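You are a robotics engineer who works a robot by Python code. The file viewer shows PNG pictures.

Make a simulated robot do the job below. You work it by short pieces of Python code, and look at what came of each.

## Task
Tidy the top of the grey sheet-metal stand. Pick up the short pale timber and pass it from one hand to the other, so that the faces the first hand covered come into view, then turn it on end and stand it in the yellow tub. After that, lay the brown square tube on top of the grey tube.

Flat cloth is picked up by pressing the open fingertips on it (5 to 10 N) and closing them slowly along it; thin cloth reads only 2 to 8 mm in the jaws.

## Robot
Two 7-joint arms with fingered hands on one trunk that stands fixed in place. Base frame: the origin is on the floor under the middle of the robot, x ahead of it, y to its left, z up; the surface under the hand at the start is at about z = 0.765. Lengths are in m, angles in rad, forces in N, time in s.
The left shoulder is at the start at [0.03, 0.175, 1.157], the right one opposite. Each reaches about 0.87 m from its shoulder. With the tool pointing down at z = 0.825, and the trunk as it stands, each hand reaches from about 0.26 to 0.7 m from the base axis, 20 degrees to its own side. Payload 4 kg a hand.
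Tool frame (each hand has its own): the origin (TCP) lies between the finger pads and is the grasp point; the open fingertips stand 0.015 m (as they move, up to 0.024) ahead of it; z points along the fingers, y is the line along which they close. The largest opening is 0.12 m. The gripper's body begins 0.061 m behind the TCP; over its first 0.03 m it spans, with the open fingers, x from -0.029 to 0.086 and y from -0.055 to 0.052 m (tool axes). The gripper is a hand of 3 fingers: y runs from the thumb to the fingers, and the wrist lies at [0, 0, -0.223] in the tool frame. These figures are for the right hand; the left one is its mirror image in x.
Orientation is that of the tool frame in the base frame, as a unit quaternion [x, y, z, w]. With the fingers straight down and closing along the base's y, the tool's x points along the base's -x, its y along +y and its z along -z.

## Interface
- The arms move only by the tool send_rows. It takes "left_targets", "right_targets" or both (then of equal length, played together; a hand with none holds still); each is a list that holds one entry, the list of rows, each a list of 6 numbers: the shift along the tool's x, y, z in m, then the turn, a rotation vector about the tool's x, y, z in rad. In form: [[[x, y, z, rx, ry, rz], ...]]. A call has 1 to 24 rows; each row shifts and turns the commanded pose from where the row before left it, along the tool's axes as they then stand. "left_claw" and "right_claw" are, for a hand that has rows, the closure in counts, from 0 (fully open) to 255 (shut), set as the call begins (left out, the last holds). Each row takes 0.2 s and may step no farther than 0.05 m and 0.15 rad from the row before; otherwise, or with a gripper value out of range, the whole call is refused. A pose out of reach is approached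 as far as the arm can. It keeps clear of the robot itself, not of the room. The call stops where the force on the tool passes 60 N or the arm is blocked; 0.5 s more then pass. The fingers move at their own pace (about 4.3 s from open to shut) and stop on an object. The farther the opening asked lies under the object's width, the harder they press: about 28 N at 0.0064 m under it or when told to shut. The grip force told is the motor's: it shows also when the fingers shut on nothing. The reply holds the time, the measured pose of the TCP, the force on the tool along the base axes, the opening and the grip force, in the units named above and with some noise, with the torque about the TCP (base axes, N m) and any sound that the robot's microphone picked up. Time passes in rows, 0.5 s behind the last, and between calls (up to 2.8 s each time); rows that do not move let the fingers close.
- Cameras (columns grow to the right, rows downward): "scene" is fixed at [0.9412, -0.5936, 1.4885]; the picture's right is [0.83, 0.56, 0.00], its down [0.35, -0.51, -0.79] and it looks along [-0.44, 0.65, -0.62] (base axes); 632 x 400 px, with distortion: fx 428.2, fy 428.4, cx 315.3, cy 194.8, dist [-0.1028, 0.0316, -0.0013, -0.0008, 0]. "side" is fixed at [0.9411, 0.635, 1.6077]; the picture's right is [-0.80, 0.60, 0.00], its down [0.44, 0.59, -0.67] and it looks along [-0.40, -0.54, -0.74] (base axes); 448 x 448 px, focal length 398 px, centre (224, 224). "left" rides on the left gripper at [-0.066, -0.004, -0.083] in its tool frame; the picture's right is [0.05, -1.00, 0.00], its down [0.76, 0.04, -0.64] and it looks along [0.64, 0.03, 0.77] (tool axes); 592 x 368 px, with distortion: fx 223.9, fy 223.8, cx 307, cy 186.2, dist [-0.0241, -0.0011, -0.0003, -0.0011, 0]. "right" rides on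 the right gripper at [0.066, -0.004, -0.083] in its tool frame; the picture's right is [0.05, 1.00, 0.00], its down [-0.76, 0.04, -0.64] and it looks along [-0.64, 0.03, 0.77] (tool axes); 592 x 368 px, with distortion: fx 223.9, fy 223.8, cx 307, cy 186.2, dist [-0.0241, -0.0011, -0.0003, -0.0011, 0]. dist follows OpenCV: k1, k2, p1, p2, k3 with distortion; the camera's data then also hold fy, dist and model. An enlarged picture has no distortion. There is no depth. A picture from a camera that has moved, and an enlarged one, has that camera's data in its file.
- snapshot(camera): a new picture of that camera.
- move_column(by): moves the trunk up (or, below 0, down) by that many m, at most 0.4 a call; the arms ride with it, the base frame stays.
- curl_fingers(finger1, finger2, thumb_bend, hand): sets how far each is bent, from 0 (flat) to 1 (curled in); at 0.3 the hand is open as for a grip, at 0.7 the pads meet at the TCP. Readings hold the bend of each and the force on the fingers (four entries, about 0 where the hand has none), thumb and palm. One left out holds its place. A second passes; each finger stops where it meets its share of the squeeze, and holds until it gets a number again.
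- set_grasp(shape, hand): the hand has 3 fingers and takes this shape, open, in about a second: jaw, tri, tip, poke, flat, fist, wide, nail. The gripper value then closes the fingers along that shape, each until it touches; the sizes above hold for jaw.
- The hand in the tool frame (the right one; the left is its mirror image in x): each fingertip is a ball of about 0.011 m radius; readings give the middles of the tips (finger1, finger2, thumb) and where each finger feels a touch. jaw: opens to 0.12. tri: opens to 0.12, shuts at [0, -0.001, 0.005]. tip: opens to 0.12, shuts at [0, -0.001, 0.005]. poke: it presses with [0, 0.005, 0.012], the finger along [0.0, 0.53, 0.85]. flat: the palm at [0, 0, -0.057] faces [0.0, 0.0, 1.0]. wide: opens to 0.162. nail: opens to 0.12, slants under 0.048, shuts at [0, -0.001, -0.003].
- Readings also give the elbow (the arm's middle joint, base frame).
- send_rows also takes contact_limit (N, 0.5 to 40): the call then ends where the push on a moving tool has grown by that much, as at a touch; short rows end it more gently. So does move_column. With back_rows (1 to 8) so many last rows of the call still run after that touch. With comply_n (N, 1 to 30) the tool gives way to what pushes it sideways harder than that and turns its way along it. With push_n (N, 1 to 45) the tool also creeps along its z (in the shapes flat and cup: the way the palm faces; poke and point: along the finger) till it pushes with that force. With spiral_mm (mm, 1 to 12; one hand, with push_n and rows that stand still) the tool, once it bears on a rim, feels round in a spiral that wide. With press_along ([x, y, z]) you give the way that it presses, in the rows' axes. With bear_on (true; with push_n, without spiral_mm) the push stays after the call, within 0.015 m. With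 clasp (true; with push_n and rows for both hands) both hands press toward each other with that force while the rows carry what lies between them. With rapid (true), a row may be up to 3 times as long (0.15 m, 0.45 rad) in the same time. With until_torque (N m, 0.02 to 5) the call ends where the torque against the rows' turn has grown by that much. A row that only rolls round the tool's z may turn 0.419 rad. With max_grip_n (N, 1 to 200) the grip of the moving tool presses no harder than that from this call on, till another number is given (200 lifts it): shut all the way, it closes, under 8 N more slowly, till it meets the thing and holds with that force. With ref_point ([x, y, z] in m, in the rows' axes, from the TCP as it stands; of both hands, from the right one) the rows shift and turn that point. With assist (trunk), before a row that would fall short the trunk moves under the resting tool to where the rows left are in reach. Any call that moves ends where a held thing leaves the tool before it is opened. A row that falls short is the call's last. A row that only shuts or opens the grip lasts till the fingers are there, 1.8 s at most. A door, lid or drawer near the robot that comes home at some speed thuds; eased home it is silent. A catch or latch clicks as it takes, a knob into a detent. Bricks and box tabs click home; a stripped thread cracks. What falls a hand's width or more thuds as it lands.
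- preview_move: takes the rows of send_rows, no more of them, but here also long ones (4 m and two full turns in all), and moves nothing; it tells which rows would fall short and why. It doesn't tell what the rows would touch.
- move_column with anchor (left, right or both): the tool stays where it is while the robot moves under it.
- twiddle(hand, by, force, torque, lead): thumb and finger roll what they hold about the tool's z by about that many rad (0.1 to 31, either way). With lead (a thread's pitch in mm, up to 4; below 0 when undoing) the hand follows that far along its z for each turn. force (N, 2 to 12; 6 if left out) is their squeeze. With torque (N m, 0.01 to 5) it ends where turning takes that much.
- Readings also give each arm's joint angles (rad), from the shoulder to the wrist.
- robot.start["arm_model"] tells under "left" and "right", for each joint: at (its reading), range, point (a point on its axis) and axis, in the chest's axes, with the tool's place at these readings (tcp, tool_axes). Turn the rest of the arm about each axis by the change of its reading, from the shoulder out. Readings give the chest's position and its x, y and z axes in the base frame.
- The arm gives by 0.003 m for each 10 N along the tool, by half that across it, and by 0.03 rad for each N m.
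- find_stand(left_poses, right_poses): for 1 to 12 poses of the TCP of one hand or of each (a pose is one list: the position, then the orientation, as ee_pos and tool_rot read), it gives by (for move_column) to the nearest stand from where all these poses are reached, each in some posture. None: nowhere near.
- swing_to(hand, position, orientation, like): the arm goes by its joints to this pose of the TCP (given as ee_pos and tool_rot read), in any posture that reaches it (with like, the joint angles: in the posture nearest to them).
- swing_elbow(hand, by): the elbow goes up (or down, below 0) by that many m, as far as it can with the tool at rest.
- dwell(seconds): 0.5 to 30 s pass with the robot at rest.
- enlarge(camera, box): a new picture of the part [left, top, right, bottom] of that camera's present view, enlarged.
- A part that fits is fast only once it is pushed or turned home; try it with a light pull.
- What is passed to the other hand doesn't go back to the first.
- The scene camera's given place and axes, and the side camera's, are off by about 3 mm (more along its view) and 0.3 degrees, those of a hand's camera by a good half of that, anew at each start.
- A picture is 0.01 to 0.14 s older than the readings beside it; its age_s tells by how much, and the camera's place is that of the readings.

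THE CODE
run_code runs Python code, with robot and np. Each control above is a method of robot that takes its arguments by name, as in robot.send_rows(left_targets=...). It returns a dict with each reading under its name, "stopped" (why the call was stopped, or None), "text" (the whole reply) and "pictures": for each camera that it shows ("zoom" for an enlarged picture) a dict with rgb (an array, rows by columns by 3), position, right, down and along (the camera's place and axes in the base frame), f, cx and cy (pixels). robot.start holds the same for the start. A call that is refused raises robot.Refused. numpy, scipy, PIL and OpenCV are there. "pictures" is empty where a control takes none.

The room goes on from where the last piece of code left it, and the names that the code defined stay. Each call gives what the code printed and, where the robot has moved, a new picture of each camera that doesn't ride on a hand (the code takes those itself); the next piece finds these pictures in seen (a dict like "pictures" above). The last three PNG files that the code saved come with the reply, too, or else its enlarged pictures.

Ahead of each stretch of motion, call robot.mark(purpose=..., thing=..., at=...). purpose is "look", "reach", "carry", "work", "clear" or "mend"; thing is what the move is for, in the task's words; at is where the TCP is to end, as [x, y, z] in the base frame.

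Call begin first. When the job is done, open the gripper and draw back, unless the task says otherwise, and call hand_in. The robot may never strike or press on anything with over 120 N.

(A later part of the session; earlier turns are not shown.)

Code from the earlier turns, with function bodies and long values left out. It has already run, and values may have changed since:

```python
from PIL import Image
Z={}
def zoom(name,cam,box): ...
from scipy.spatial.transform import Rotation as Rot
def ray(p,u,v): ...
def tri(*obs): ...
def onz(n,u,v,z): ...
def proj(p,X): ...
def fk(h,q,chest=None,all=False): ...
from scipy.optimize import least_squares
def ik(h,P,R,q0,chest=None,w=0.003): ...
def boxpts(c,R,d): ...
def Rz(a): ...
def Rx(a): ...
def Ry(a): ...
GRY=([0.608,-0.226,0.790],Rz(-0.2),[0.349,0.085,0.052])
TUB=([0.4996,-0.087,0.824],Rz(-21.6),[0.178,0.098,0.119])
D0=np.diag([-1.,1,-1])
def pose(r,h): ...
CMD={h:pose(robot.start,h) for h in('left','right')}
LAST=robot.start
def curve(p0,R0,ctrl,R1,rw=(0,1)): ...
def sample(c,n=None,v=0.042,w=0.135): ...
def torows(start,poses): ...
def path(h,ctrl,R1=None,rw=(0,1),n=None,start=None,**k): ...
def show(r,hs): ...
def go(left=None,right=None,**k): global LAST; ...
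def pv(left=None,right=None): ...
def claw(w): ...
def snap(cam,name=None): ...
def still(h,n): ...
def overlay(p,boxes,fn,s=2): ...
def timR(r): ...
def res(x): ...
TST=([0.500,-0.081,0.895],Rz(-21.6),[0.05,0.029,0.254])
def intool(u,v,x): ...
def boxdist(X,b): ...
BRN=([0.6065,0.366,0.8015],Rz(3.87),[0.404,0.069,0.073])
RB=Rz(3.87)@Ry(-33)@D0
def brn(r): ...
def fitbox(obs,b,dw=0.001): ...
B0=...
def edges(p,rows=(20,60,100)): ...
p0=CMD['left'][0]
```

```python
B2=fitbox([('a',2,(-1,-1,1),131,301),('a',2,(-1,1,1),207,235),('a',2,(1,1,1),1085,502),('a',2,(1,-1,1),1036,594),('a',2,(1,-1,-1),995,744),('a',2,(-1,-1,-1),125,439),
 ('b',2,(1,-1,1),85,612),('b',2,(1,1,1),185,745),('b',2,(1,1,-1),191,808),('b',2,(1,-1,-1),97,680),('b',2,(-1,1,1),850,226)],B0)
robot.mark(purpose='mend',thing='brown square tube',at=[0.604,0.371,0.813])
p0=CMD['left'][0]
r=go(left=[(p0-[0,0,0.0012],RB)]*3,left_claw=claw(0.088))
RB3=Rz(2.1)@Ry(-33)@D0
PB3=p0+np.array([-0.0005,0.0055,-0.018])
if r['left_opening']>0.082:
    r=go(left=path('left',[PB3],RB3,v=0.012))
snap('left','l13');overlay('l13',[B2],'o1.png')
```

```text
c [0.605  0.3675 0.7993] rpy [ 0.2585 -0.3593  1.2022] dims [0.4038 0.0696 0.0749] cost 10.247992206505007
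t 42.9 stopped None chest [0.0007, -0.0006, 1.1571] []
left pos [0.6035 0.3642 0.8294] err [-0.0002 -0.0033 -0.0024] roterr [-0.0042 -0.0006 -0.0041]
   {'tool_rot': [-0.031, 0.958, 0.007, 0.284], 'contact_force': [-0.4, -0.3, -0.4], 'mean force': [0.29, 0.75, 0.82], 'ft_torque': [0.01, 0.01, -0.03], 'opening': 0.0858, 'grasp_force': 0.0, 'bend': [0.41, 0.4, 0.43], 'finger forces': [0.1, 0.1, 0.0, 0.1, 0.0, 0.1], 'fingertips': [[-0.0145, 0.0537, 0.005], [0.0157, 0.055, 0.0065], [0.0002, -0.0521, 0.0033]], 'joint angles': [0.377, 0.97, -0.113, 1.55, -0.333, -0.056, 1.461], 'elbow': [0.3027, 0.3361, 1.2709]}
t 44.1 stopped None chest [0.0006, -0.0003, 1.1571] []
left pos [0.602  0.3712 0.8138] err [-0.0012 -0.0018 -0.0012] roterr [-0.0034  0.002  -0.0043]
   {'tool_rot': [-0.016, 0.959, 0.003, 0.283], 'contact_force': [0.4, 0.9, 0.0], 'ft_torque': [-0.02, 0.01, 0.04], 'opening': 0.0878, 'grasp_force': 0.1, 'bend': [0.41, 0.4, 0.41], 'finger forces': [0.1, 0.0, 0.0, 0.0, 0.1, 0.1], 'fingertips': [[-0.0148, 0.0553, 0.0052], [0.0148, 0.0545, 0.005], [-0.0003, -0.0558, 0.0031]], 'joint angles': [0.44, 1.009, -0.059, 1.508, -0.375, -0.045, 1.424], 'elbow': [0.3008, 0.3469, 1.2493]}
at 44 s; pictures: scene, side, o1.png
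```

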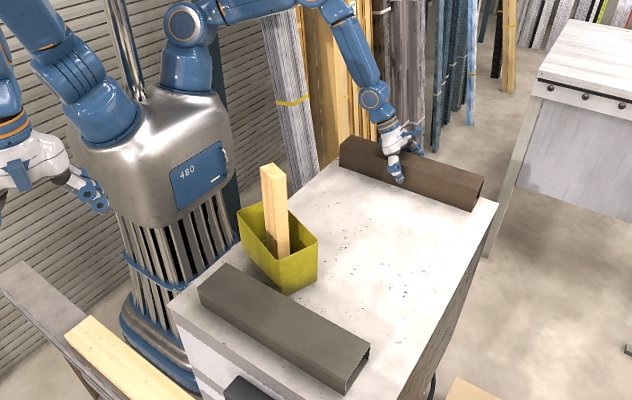

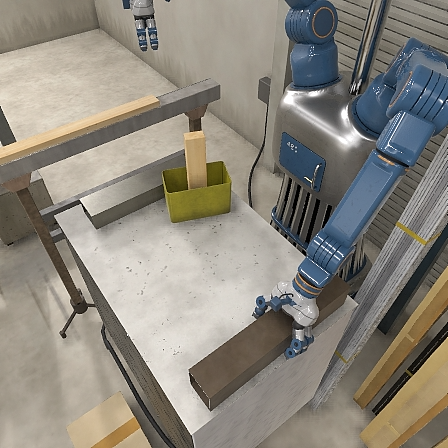

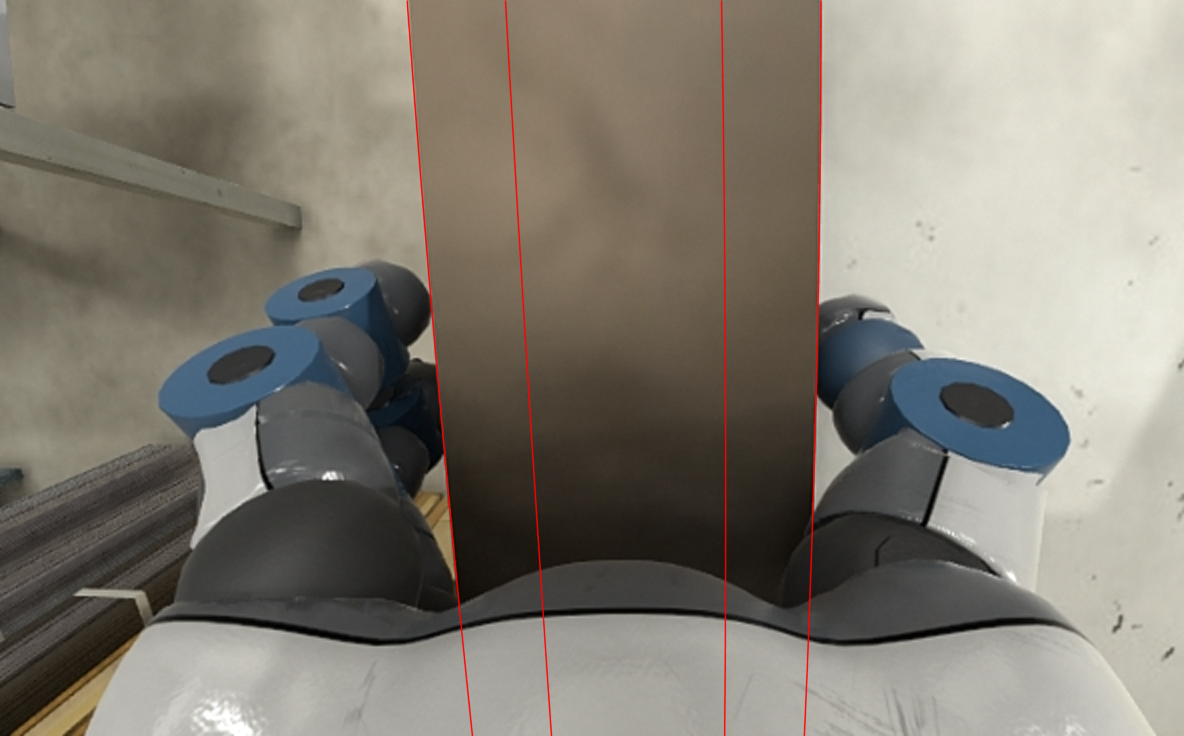

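```python
r=go(left=still('left',1),left_claw=255)
snap('left','l14')
pl,Rl=pose(LAST,'left')
BinL=(Rl.T@(np.array([0.605,0.3678,0.8009])-pl),Rl.T@Rz(1.3));BD=[0.404,0.069,0.0744]
ff=r['left_finger forces']
if min(ff[0],ff[1])>6 and ff[4]>20:
    robot.mark(purpose='carry',thing='brown square tube',at=[0.628,-0.226,0.866])
    r=go(left=[(PB3+[0,0,d],RB3) for d in (0.002,0.006,0.012,0.020,0.029,0.036,0.040)])
    snap('left','l15');print(edges(Z['l13']));print(edges(Z['l14']));print(edges(Z['l15']))
    overlay('l15',[brn(r)],'o1.png')
    zoom('a','scene',[325,90,505,210]);overlay('a',[brn(r)],'a.png')
    zoom('b','side',[170,240,360,430]);overlay('b',[brn(r)],'b.png')
```

```text
t 46.2 stopped None chest [0.0008, -0.0006, 1.1571] []
left pos [0.6025 0.3707 0.8136] err [-0.0007 -0.0023 -0.0014] roterr [-0.0034  0.0039 -0.0043]
   {'tool_rot': [-0.016, 0.959, 0.003, 0.282], 'contact_force': [1.6, -0.9, 0.3], 'mean force': [0.24, -0.22, 0.18], 'ft_torque': [0.01, 0.03, 0.0], 'opening': 0.0631, 'grasp_force': 28.1, 'bend': [0.5, 0.49, 0.48], 'finger forces': [14.0, 13.2, 0.1, 0.1, 27.9, 0.0], 'fingertips': [[-0.0144, 0.0407, 0.0052], [0.0151, 0.0421, 0.0043], [-0.0003, -0.0455, 0.0036]], 'touch': [[-0.0144, 0.0341, 0.0055], [0.0151, 0.0342, 0.0052], [-0.0006, -0.0365, 0.0031]], 'joint angles': [0.44, 1.011, -0.058, 1.506, -0.374, -0.044, 1.424], 'elbow': [0.3012, 0.3463, 1.2495]}
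t 48.0 stopped None chest [0.0011, -0.0002, 1.1571] []
left pos [0.6047 0.3712 0.8519] err [ 0.0015 -0.0018 -0.0031] roterr [-0.0034  0.0039 -0.0043]
   {'tool_rot': [-0.016, 0.959, 0.003, 0.282], 'contact_force': [0.3, 0.8, -5.5], 'ft_torque': [0.0, 0.02, 0.02], 'opening': 0.0631, 'grasp_force': 27.9, 'bend': [0.5, 0.49, 0.48], 'finger forces': [14.4, 12.6, 0.0, 0.1, 27.0, 0.0], 'fingertips': [[-0.0144, 0.0407, 0.0052], [0.0151, 0.0421, 0.0043], [-0.0003, -0.0455, 0.0036]], 'touch': [[-0.0152, 0.0336, 0.005], [0.0155, 0.0335, 0.0049], [-0.0005, -0.0363, 0.0036]], 'joint angles': [0.415, 0.915, -0.056, 1.56, -0.356, 0.002, 1.419], 'elbow': [0.2879, 0.3457, 1.28]}
[204.9153 410.218  205.3027 207.8136 410.0872 202.2736 210.9072 409.5773 198.6701]
[203.5665 409.2756 205.7091 206.3089 409.1358 202.8269 209.5421 408.7029 199.1608]
[202.6096 407.717  205.1074 205.7645 407.607  201.8425 209.0394 407.2506 198.2112]
a (396, 632, 3) {'position': array([ 0.9412, -0.5936,  1.4885]), 'right': array([0.8285, 0.56  , 0.    ]), 'down': array([ 0.3453, -0.5109, -0.7872]), 'along': array([-0.4408,  0.6522, -0.6167]), 'f': 1377.8, 'cx': -13.1, 'cy': 345.3, 'age_s': 0.079}
b (448, 448, 3) {'position': array([0.9411, 0.635 , 1.6077]), 'right': array([-0.8026,  0.5965,  0.    ]), 'down': array([ 0.4402,  0.5923, -0.6749]), 'along': array([-0.4026, -0.5417, -0.7379]), 'f': 939.7, 'cx': 127.3, 'cy': -37.7, 'age_s': 0.087}
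at 48 s; pictures: scene, side, o1.png, a.png, b.png
```

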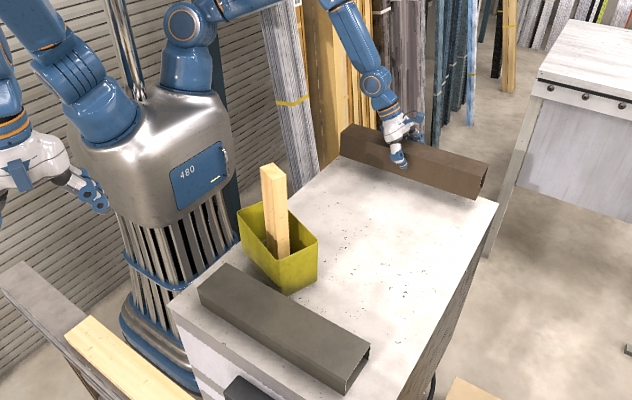

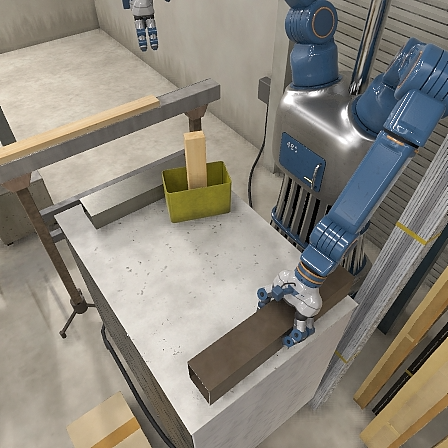

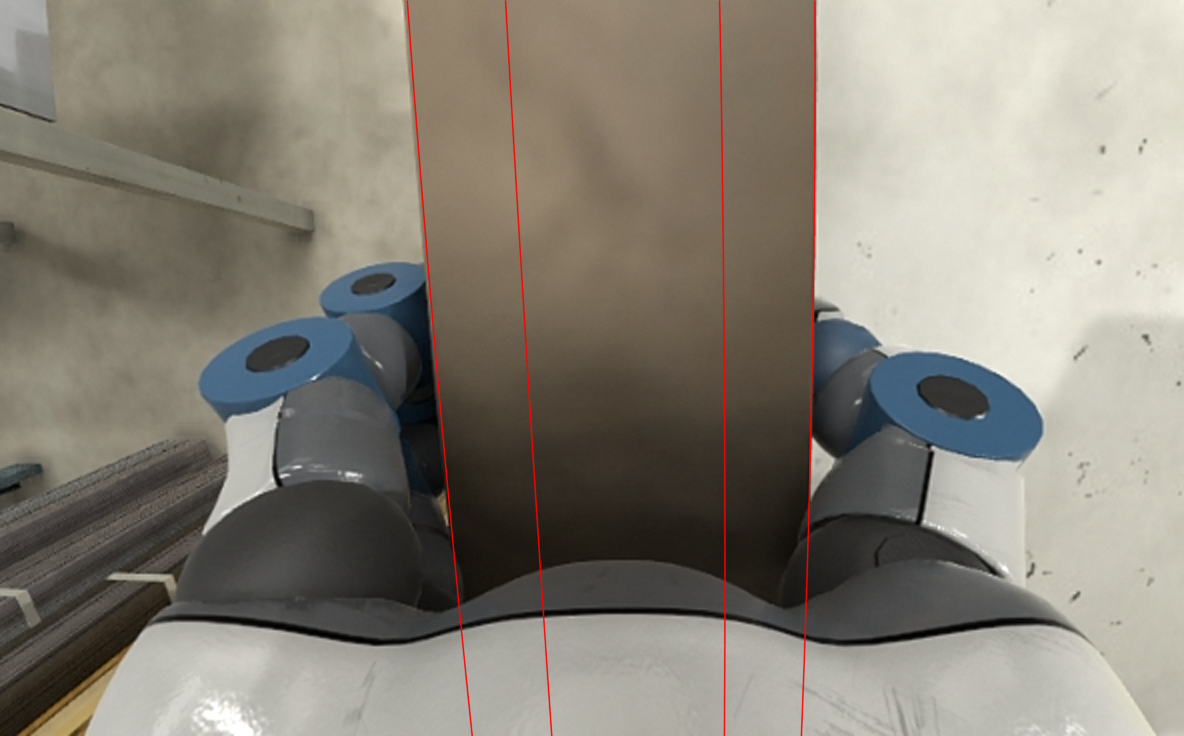

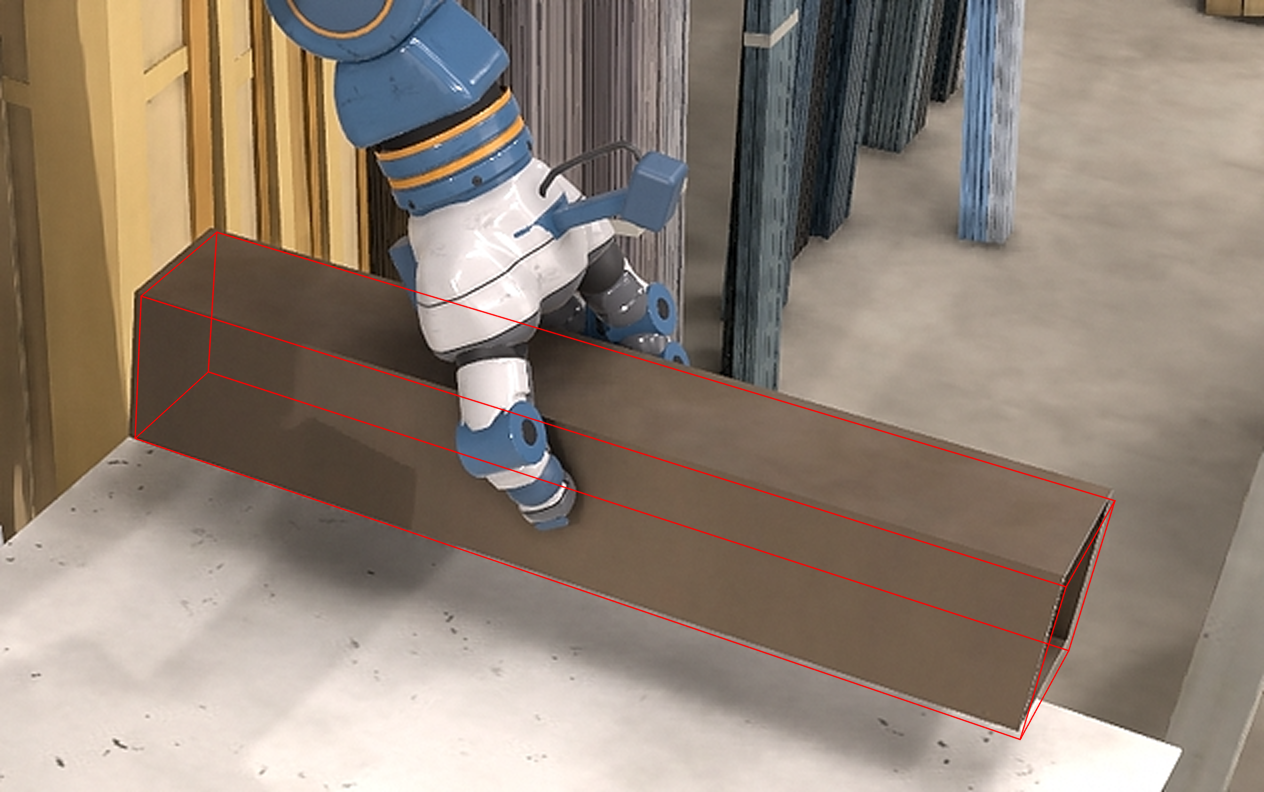

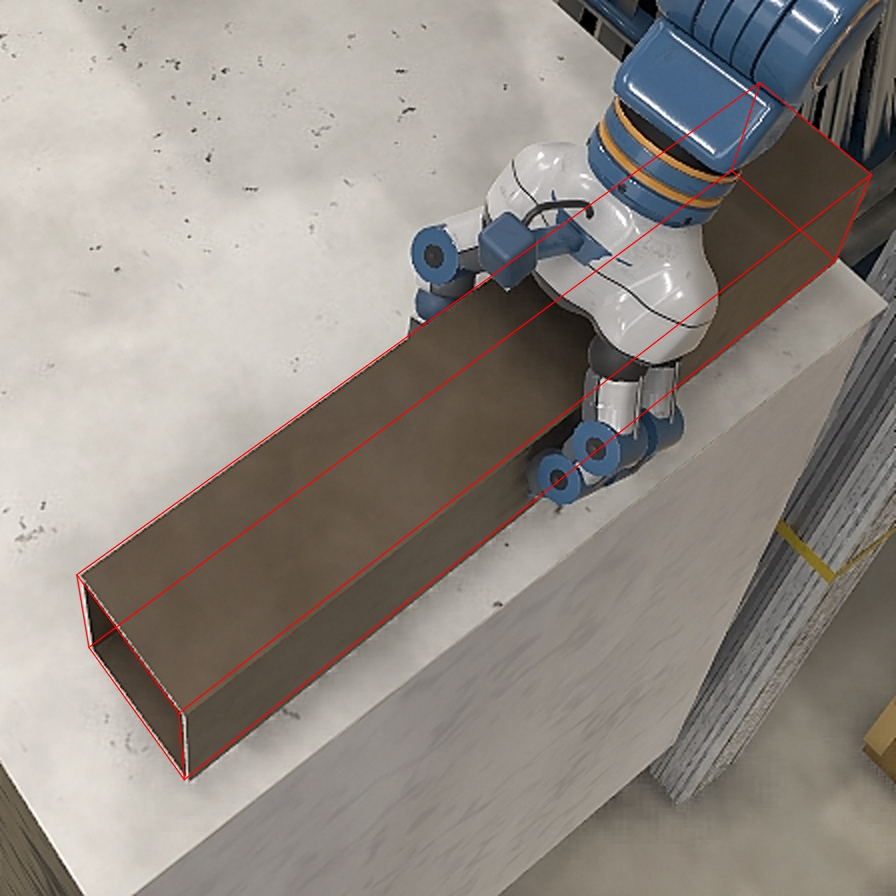

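```python
B3=fitbox([('a',2,(-1,-1,1),135,293),('a',2,(-1,1,1),213,228),('a',2,(1,1,1),1112,490),('a',2,(1,-1,1),1062,577),('a',2,(1,-1,-1),1019,733),('a',2,(-1,-1,-1),130,436),
 ('b',2,(1,-1,1),81,576),('b',2,(1,1,1),184,712),('b',2,(1,1,-1),188,779),('b',2,(1,-1,-1),93,647),('b',2,(-1,1,1),871,177)],brn(LAST))
pl,Rl=pose(LAST,'left')
BinL=(Rl.T@(B3[0]-pl),Rl.T@B3[1])
dR=Rz(-0.2)@B3[1].T
print(np.degrees(Rot.from_matrix(dR).as_rotvec()),B3[0]-pl)
RP=Rz(0.4)@Ry(-32.7)@D0
PE=np.array([0.626,-0.2235,0.96])
p0=CMD['left'][0]
pL=path('left',[[0.60,0.33,1.02],[0.595,0.10,1.14],[0.61,-0.2235,1.14],PE],RP,n=24)
rows=np.array(torows(CMD['left'],pL));print(np.linalg.norm(rows[:,:3],axis=1).max())
q=np.array(LAST['left_joint angles'])
G=np.array([[x,y,z] for x in np.linspace(-.202,.202,41) for y in np.linspace(-.035,.035,5) for z in(-.037,0,.037)])
for p,R in pL+[(np.array([0.628,-0.2235,0.866]),RP)]:
    q,e=ik('left',p,R,q);J=fk('left',q,all=True)[2]
    seg=np.r_[J[4]+np.linspace(0,1,20)[:,None]*(J[5]-J[4]),J[5]+np.linspace(0,1,20)[:,None]*(p-J[5])]
    X=G@(R@BinL[1]).T+p+R@BinL[0]
    print(p,'tube-timber %.3f tube-tub %.3f armaxis-timber %.3f'%(boxdist(X,TST).min(),boxdist(X,TUB).min(),boxdist(seg,TST).min()),q)
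x=pv(pL)
```

```text
c [0.6055 0.3683 0.8391] rpy [-0.0376 -0.3186  1.4217] dims [0.404  0.0692 0.0747] cost 4.22592264693599
[ 0.0342  0.319  -1.6216] [ 0.0008 -0.0029 -0.0128]
0.038545449064902745
[0.603  0.3696 0.8674] tube-timber 0.386 tube-tub 0.335 armaxis-timber 0.424 [ 0.3922  0.8795 -0.0727  1.5844 -0.3465  0.0075  1.4289]
[0.6025 0.362  0.8919] tube-timber 0.379 tube-tub 0.328 armaxis-timber 0.418 [ 0.3512  0.822  -0.0902  1.6221 -0.3351  0.0315  1.443 ]
[0.6017 0.3483 0.9279] tube-timber 0.365 tube-tub 0.315 armaxis-timber 0.407 [ 0.2795  0.7414 -0.1228  1.6698 -0.3199  0.0725  1.4697]
[0.6009 0.3314 0.9626] tube-timber 0.349 tube-tub 0.299 armaxis-timber 0.393 [ 0.1929  0.6692 -0.1654  1.7076 -0.3087  0.118   1.5053]
[0.6001 0.311  0.9952] tube-timber 0.328 tube-tub 0.284 armaxis-timber 0.377 [ 0.0897  0.6077 -0.2187  1.736  -0.3049  0.1665  1.5535]
[0.5993 0.2867 1.0251] tube-timber 0.304 tube-tub 0.269 armaxis-timber 0.358 [-0.0286  0.5593 -0.2807  1.7558 -0.3111  0.2161  1.6167]
[0.5985 0.2586 1.0514] tube-timber 0.277 tube-tub 0.254 armaxis-timber 0.336 [-0.1567  0.5265 -0.3457  1.7671 -0.3272  0.2651  1.6945]
[0.5978 0.2269 1.0734] tube-timber 0.245 tube-tub 0.239 armaxis-timber 0.311 [-0.2866  0.5107 -0.4069  1.7703 -0.3492  0.3117  1.7824]
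[0.5971 0.1926 1.0909] tube-timber 0.212 tube-tub 0.224 armaxis-timber 0.284 [-0.4096  0.5115 -0.458   1.7643 -0.3709  0.3559  1.8731]
[0.5969 0.1569 1.1054] tube-timber 0.178 tube-tub 0.212 armaxis-timber 0.256 [-0.5183  0.5261 -0.4943  1.746  -0.3867  0.4012  1.9584]
[0.5971 0.1202 1.1171] tube-timber 0.146 tube-tub 0.203 armaxis-timber 0.229 [-0.6108  0.553  -0.5163  1.7151 -0.3944  0.4475  2.0353]
[0.5976 0.0827 1.1262] tube-timber 0.115 tube-tub 0.198 armaxis-timber 0.203 [-0.6874  0.5912 -0.5261  1.6716 -0.3942  0.4943  2.103 ]
[0.5985 0.0448 1.1328] tube-timber 0.088 tube-tub 0.199 armaxis-timber 0.179 [-0.7494  0.6394 -0.5263  1.6151 -0.3872  0.542   2.1618]
[0.5997 0.0065 1.1372] tube-timber 0.069 tube-tub 0.203 armaxis-timber 0.159 [-0.7986  0.6967 -0.5195  1.5452 -0.3752  0.5915  2.2126]
[ 0.6012 -0.0319  1.1395] tube-timber 0.067 tube-tub 0.205 armaxis-timber 0.145 [-0.8365  0.7622 -0.5077  1.4609 -0.3599  0.6438  2.2562]
[ 0.6029 -0.0704  1.1399] tube-timber 0.067 tube-tub 0.205 armaxis-timber 0.139 [-0.8645  0.8361 -0.4927  1.3607 -0.3426  0.7004  2.2934]
[ 0.6051 -0.1086  1.1355] tube-timber 0.063 tube-tub 0.201 armaxis-timber 0.141 [-0.8826  0.9216 -0.4765  1.2466 -0.3249  0.7558  2.3268]
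[ 0.6078 -0.145   1.1234] tube-timber 0.052 tube-tub 0.189 armaxis-timber 0.142 [-0.8905  1.0195 -0.4613  1.1247 -0.3087  0.8026  2.3585]
[ 0.6112 -0.1765  1.1017] tube-timber 0.051 tube-tub 0.168 armaxis-timber 0.143 [-0.8884  1.125  -0.4493  1.0073 -0.2959  0.8323  2.3888]
[ 0.615  -0.1998  1.0714] tube-timber 0.064 tube-tub 0.138 armaxis-timber 0.145 [-0.8783  1.2278 -0.4422  0.9114 -0.2878  0.8378  2.4173]
[ 0.6188 -0.2142  1.036 ] tube-timber 0.079 tube-tub 0.104 armaxis-timber 0.144 [-0.863   1.3204 -0.44    0.8432 -0.2841  0.8207  2.4435]
[ 0.6225 -0.2214  0.9983] tube-timber 0.086 tube-tub 0.069 armaxis-timber 0.140 [-0.8441  1.4033 -0.4416  0.7957 -0.2834  0.7888  2.4671]
[ 0.6249 -0.2233  0.9728] tube-timber 0.087 tube-tub 0.047 armaxis-timber 0.136 [-0.8296  1.4553 -0.4441  0.7699 -0.284   0.7633  2.4814]
[ 0.626  -0.2235  0.96  ] tube-timber 0.088 tube-tub 0.037 armaxis-timber 0.133 [-0.8217  1.4807 -0.4457  0.7575 -0.2845  0.7501  2.488 ]
[ 0.628  -0.2235  0.866 ] tube-timber 0.088 tube-tub 0.026 armaxis-timber 0.118 [-0.7606  1.6862 -0.4648  0.6227 -0.2904  0.6809  2.544 ]
every row is in reach
left fingertips at the last pose, as now bent (base frame): [[0.64, -0.184, 0.966], [0.615, -0.183, 0.949], [0.627, -0.27, 0.96]]
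at 48 s; pictures: scene, side
```

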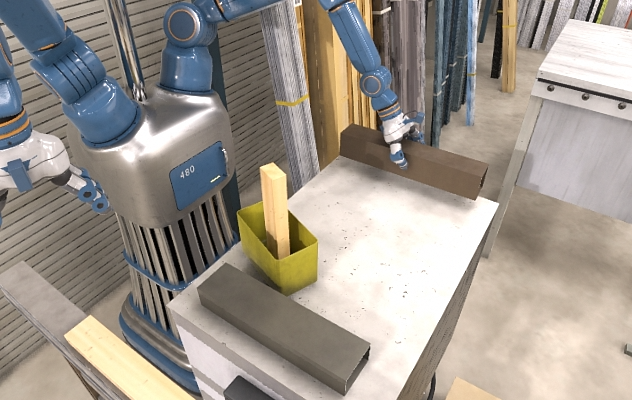

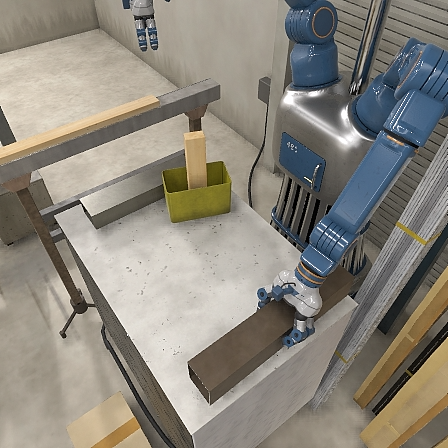

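```python
robot.mark(purpose='carry',thing='brown square tube',at=[0.628,-0.224,0.866])
r=go(left=pL)
snap('left','l16');print(edges(Z['l16']))
overlay('l16',[brn(r),GRY,TUB,TST],'o1.png')
zoom('a','scene',[170,120,450,400]);overlay('a',[brn(r),GRY],'a.png',3)
zoom('b','side',[40,80,250,290]);overlay('b',[brn(r),GRY],'b.png',3)
```

```text
t 53.2 stopped None chest [0.0012, -0.0008, 1.1572] []
left pos [ 0.6259 -0.225   0.9633] err [-0.0001 -0.0015  0.0033] roterr [-0.0067 -0.0013  0.0015]
   {'tool_rot': [-0.005, 0.959, -0.002, 0.282], 'contact_force': [-0.2, -0.7, -6.4], 'ft_torque': [-0.02, 0.0, 0.0], 'opening': 0.0631, 'grasp_force': 27.7, 'bend': [0.5, 0.49, 0.48], 'finger forces': [14.5, 13.3, 0.1, 0.0, 27.6, 0.0], 'fingertips': [[-0.0165, 0.0412, 0.0051], [0.0151, 0.0421, 0.0043], [-0.0003, -0.0455, 0.0036]], 'touch': [[-0.0157, 0.0346, 0.005], [0.0148, 0.033, 0.0043], [-0.0002, -0.0354, 0.0025]], 'joint angles': [-0.81, 1.464, -0.4, 0.768, -0.346, 0.749, 2.519], 'elbow': [0.2691, -0.0426, 1.2373]}
[202.9209 410.1763 207.2554 205.875  415.0345 209.1595 209.0186 414.415  205.3965]
a (396, 632, 3) {'position': array([ 0.9412, -0.5936,  1.4885]), 'right': array([0.8285, 0.56  , 0.    ]), 'down': array([ 0.3453, -0.5109, -0.7872]), 'along': array([-0.4408,  0.6522, -0.6167]), 'f': 587.8, 'cx': 323.3, 'cy': 103.9, 'age_s': 0.068}
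b (448, 448, 3) {'position': array([0.9411, 0.635 , 1.6077]), 'right': array([-0.8026,  0.5965,  0.    ]), 'down': array([ 0.4402,  0.5923, -0.6749]), 'along': array([-0.4026, -0.5417, -0.7379]), 'f': 850.2, 'cx': 392.5, 'cy': 307.2, 'age_s': 0.076}
at 53 s; pictures: scene, side, o1.png, a.png, b.png
```

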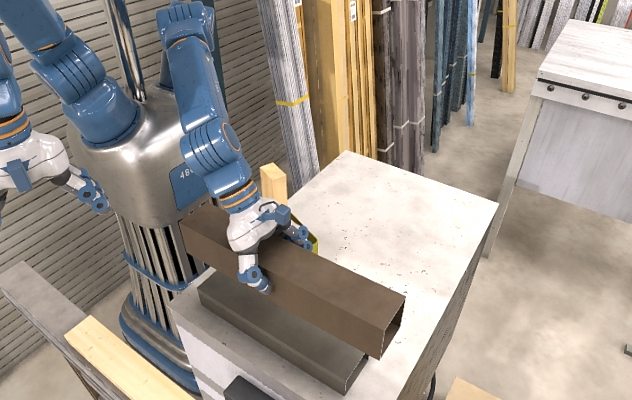

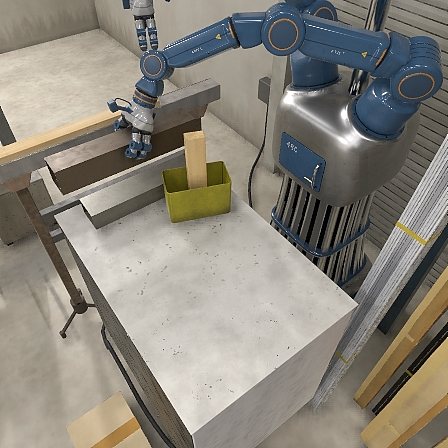

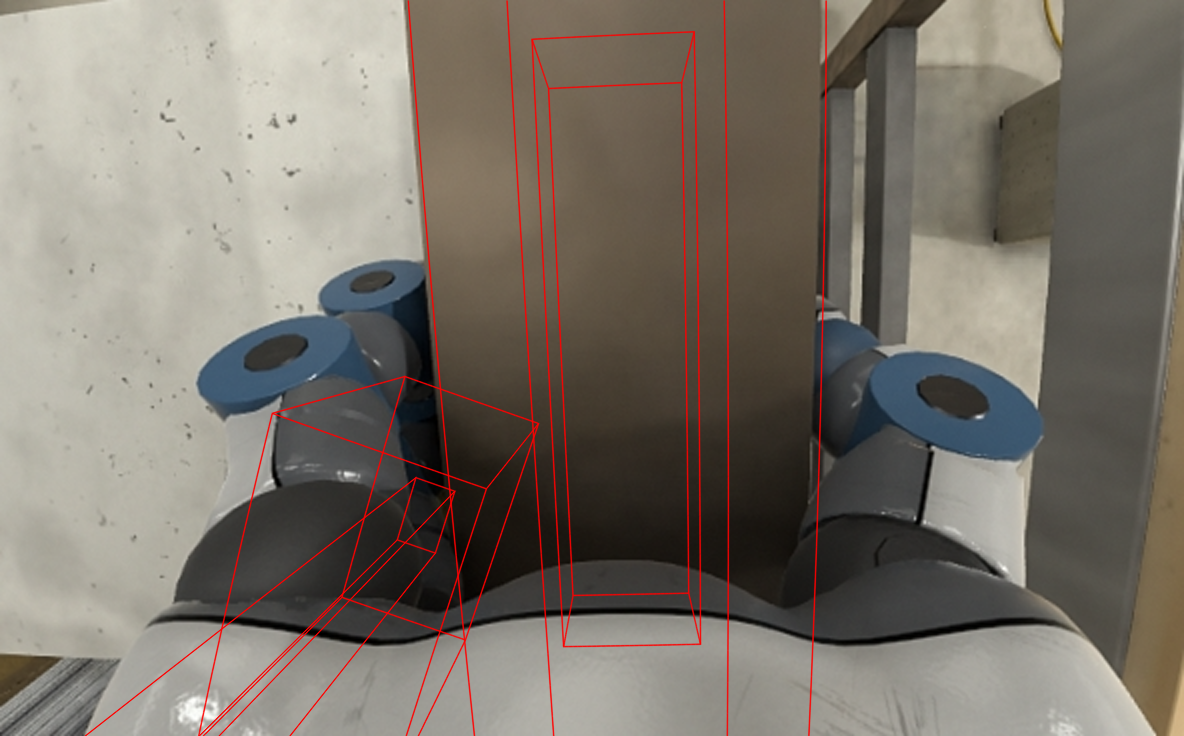

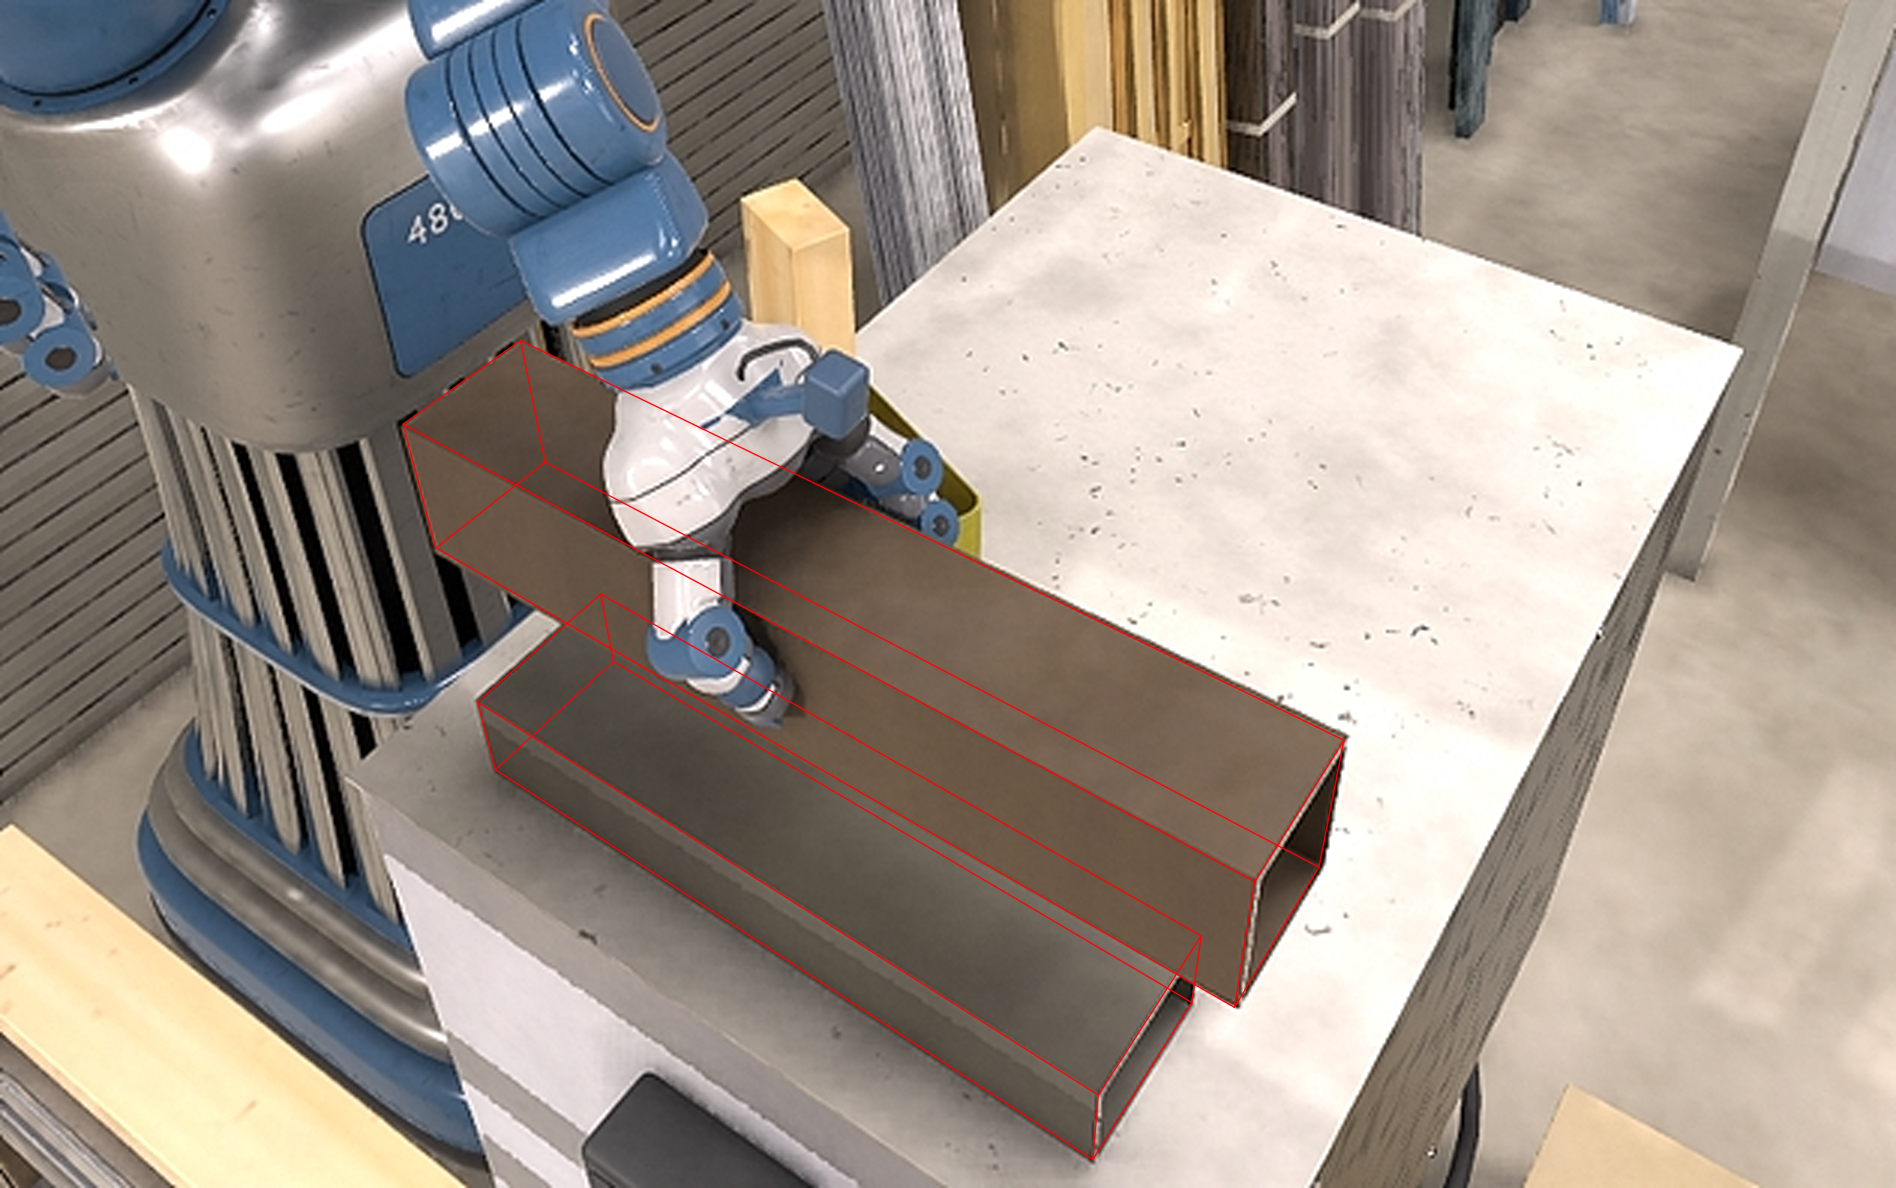

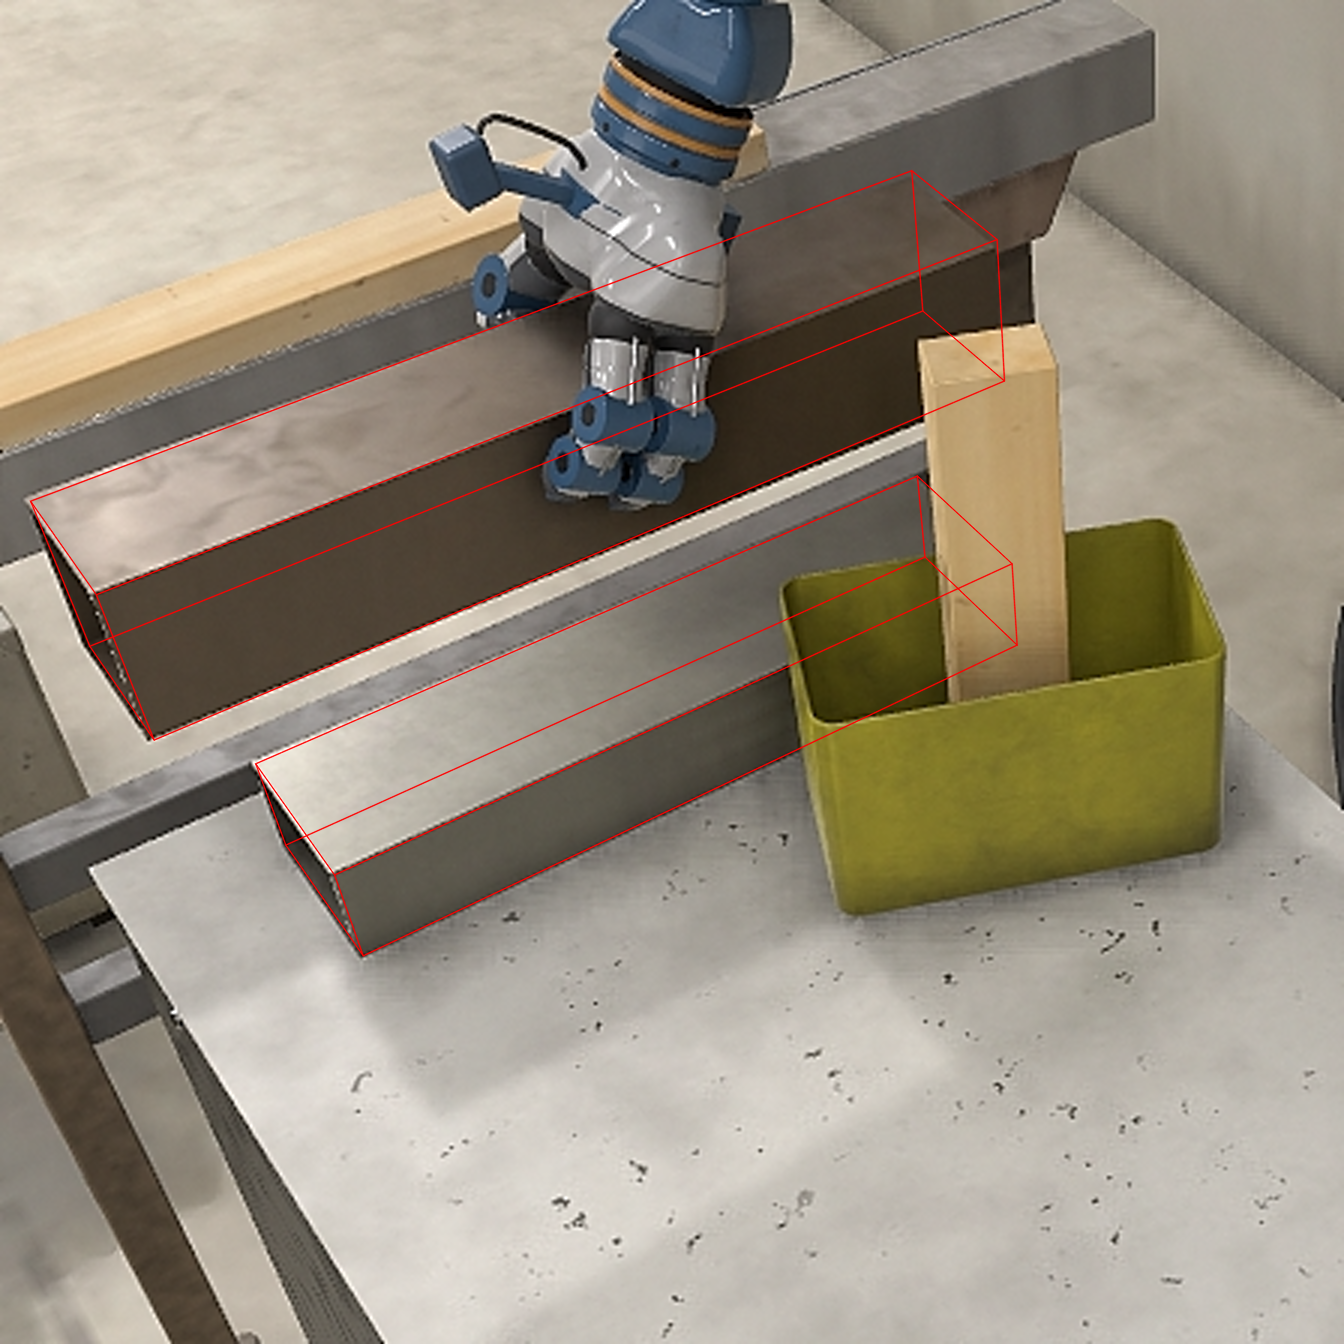

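```python
b=brn(LAST);print(b[0],Rot.from_matrix(b[1]).as_euler('xyz',degrees=True))
P1=np.array([0.629,-0.2228,0.873])
pL=path('left',[P1],RP,v=0.022)
x=pv(pL+[(P1-[0,0,0.016],RP)])
if 'short' not in x['text']:
    robot.mark(purpose='carry',thing='brown square tube',at=[0.629,-0.224,0.866])
    r=go(left=pL)
    if not r['stopped'] and r['left_contact_force'][2]<-3.5:
        r=go(left=[(P1-[0,0,0.0015*i],RP) for i in range(1,12)],contact_limit=6.0)
zoom('a','scene',[170,120,450,400]);overlay('a',[],'a.png',2)
zoom('b','side',[40,60,250,270]);overlay('b',[],'b.png',3)
```

```text
[ 0.6267 -0.228   0.9505] [-0.2318 -0.3215  0.0515]
every row is in reach
left fingertips at the last pose, as now bent (base frame): [[0.644, -0.184, 0.863], [0.618, -0.183, 0.846], [0.63, -0.27, 0.857]]
t 54.8 stopped None chest [0.0014, 0.0004, 1.1572] []
left pos [ 0.629  -0.2247  0.8724] err [ 0.     -0.0019 -0.0006] roterr [-0.0047 -0.0013  0.0021]
   {'tool_rot': [-0.005, 0.959, -0.001, 0.282], 'contact_force': [-0.5, -0.3, -4.9], 'ft_torque': [0.02, -0.01, 0.03], 'opening': 0.0631, 'grasp_force': 28.4, 'bend': [0.5, 0.49, 0.48], 'finger forces': [14.5, 13.4, 0.1, 0.0, 27.6, 0.1], 'fingertips': [[-0.0165, 0.0412, 0.0051], [0.0151, 0.0421, 0.0043], [-0.0003, -0.0455, 0.0036]], 'touch': [[-0.0148, 0.0332, 0.0046], [0.0149, 0.0342, 0.0053], [0.0001, -0.0362, 0.0028]], 'joint angles': [-0.761, 1.655, -0.428, 0.654, -0.34, 0.675, 2.566], 'elbow': [0.2786, -0.0501, 1.174]}
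t 56.8 stopped stopped in row 8 (left hand): the force on the tool changed by as much as was asked; the commanded pose now lies on the row's line, as far along as the tool got chest [0.001, 0.0005, 1.1571] []
left pos [ 0.6271 -0.2236  0.8679] err [-0.0019 -0.0008  0.0114] roterr [-0.0042  0.0012  0.0001]
   {'tool_rot': [-0.004, 0.96, -0.001, 0.281], 'contact_force': [-1.1, 0.1, -4.0], 'ft_torque': [0.07, 0.07, 0.02], 'opening': 0.0631, 'grasp_force': 28.2, 'bend': [0.5, 0.49, 0.48], 'finger forces': [14.2, 14.0, 0.1, 0.0, 27.7, 0.0], 'fingertips': [[-0.0148, 0.0412, 0.0056], [0.0151, 0.0421, 0.0043], [-0.0003, -0.0455, 0.0036]], 'touch': [[-0.0154, 0.0335, 0.005], [0.0148, 0.0341, 0.0046], [0.0002, -0.0359, 0.0029]], 'joint angles': [-0.757, 1.667, -0.429, 0.646, -0.34, 0.674, 2.567], 'elbow': [0.2804, -0.0507, 1.1724]}
time: 56.8
left_ee_pos: [0.6271, -0.2236, 0.8679]
left_tool_rot: [-0.004, 0.96, -0.001, 0.281]
left_contact_force: [-1.1, 0.1, -4.0]
left_ft_torque: [0.07, 0.07, 0.02]
left_opening: 0.0631
left_grasp_force: 28.2
left_shape: jaw
left_bend: [0.5, 0.49, 0.48]
left_finger forces: [14.2, 14.0, 0.1, 0.0, 27.7, 0.0]
left_fingertips: [[-0.0148, 0.0412, 0.0056], [0.0151, 0.0421, 0.0043], [-0.0003, -0.0455, 0.0036]]
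left_touch: [[-0.0154, 0.0335, 0.005], [0.0148, 0.0341, 0.0046], [0.0002, -0.0359, 0.0029]]
left_joint angles: [-0.757, 1.667, -0.429, 0.646, -0.34, 0.674, 2.567]
left_elbow: [0.2804, -0.0507, 1.1724]
right_ee_pos: [0.4178, -0.4494, 1.1277]
right_tool_rot: [0.189, 0.982, -0.001, 0.001]
right_contact_force: [-0.3, -0.1, -0.1]
right_ft_torque: [0.02, -0.02, -0.01]
right_opening: 0.1193
right_grasp_force: 0.2
right_shape: jaw
right_bend: [0.3, 0.3, 0.31]
right_finger forces: [0.1, 0.1, 0.1, 0.0, 0.0, 0.1]
right_fingertips: [[0.0154, 0.0712, 0.0049], [-0.0154, 0.0702, 0.0055], [0.0003, -0.0716, 0.0034]]
right_joint angles: [0.133, 0.29, -0.415, 1.525, -0.202, 1.176, -1.649]
right_elbow: [0.1567, -0.3099, 1.4347]
left joints allow a turn about the tool's z of: [5.76, -0.524]
trunk travel left (down, up): [-0.219, 0.321]
chest position: [0.001, 0.0005, 1.1571]
chest axes: [[1.0, 0.0, -0.0006], [0.0, 1.0, 0.0002], [0.0006, -0.0002, 1.0]]
stopped in row 8 (left hand): the force on the tool changed by as much as was asked; the commanded pose now lies on the row's line, as far along as the tool got
a (396, 632, 3) {'position': array([ 0.9412, -0.5936,  1.4885]), 'right': array([0.8285, 0.56  , 0.    ]), 'down': array([ 0.3453, -0.5109, -0.7872]), 'along': array([-0.4408,  0.6522, -0.6167]), 'f': 587.8, 'cx': 323.3, 'cy': 103.9, 'age_s': 0.09}
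b (448, 448, 3) {'position': array([0.9411, 0.635 , 1.6077]), 'right': array([-0.8026,  0.5965,  0.    ]), 'down': array([ 0.4402,  0.5923, -0.6749]), 'along': array([-0.4026, -0.5417, -0.7379]), 'f': 850.2, 'cx': 392.5, 'cy': 349.9, 'age_s': 0.098}
at 57 s; pictures: scene, side, a.png, b.png
```

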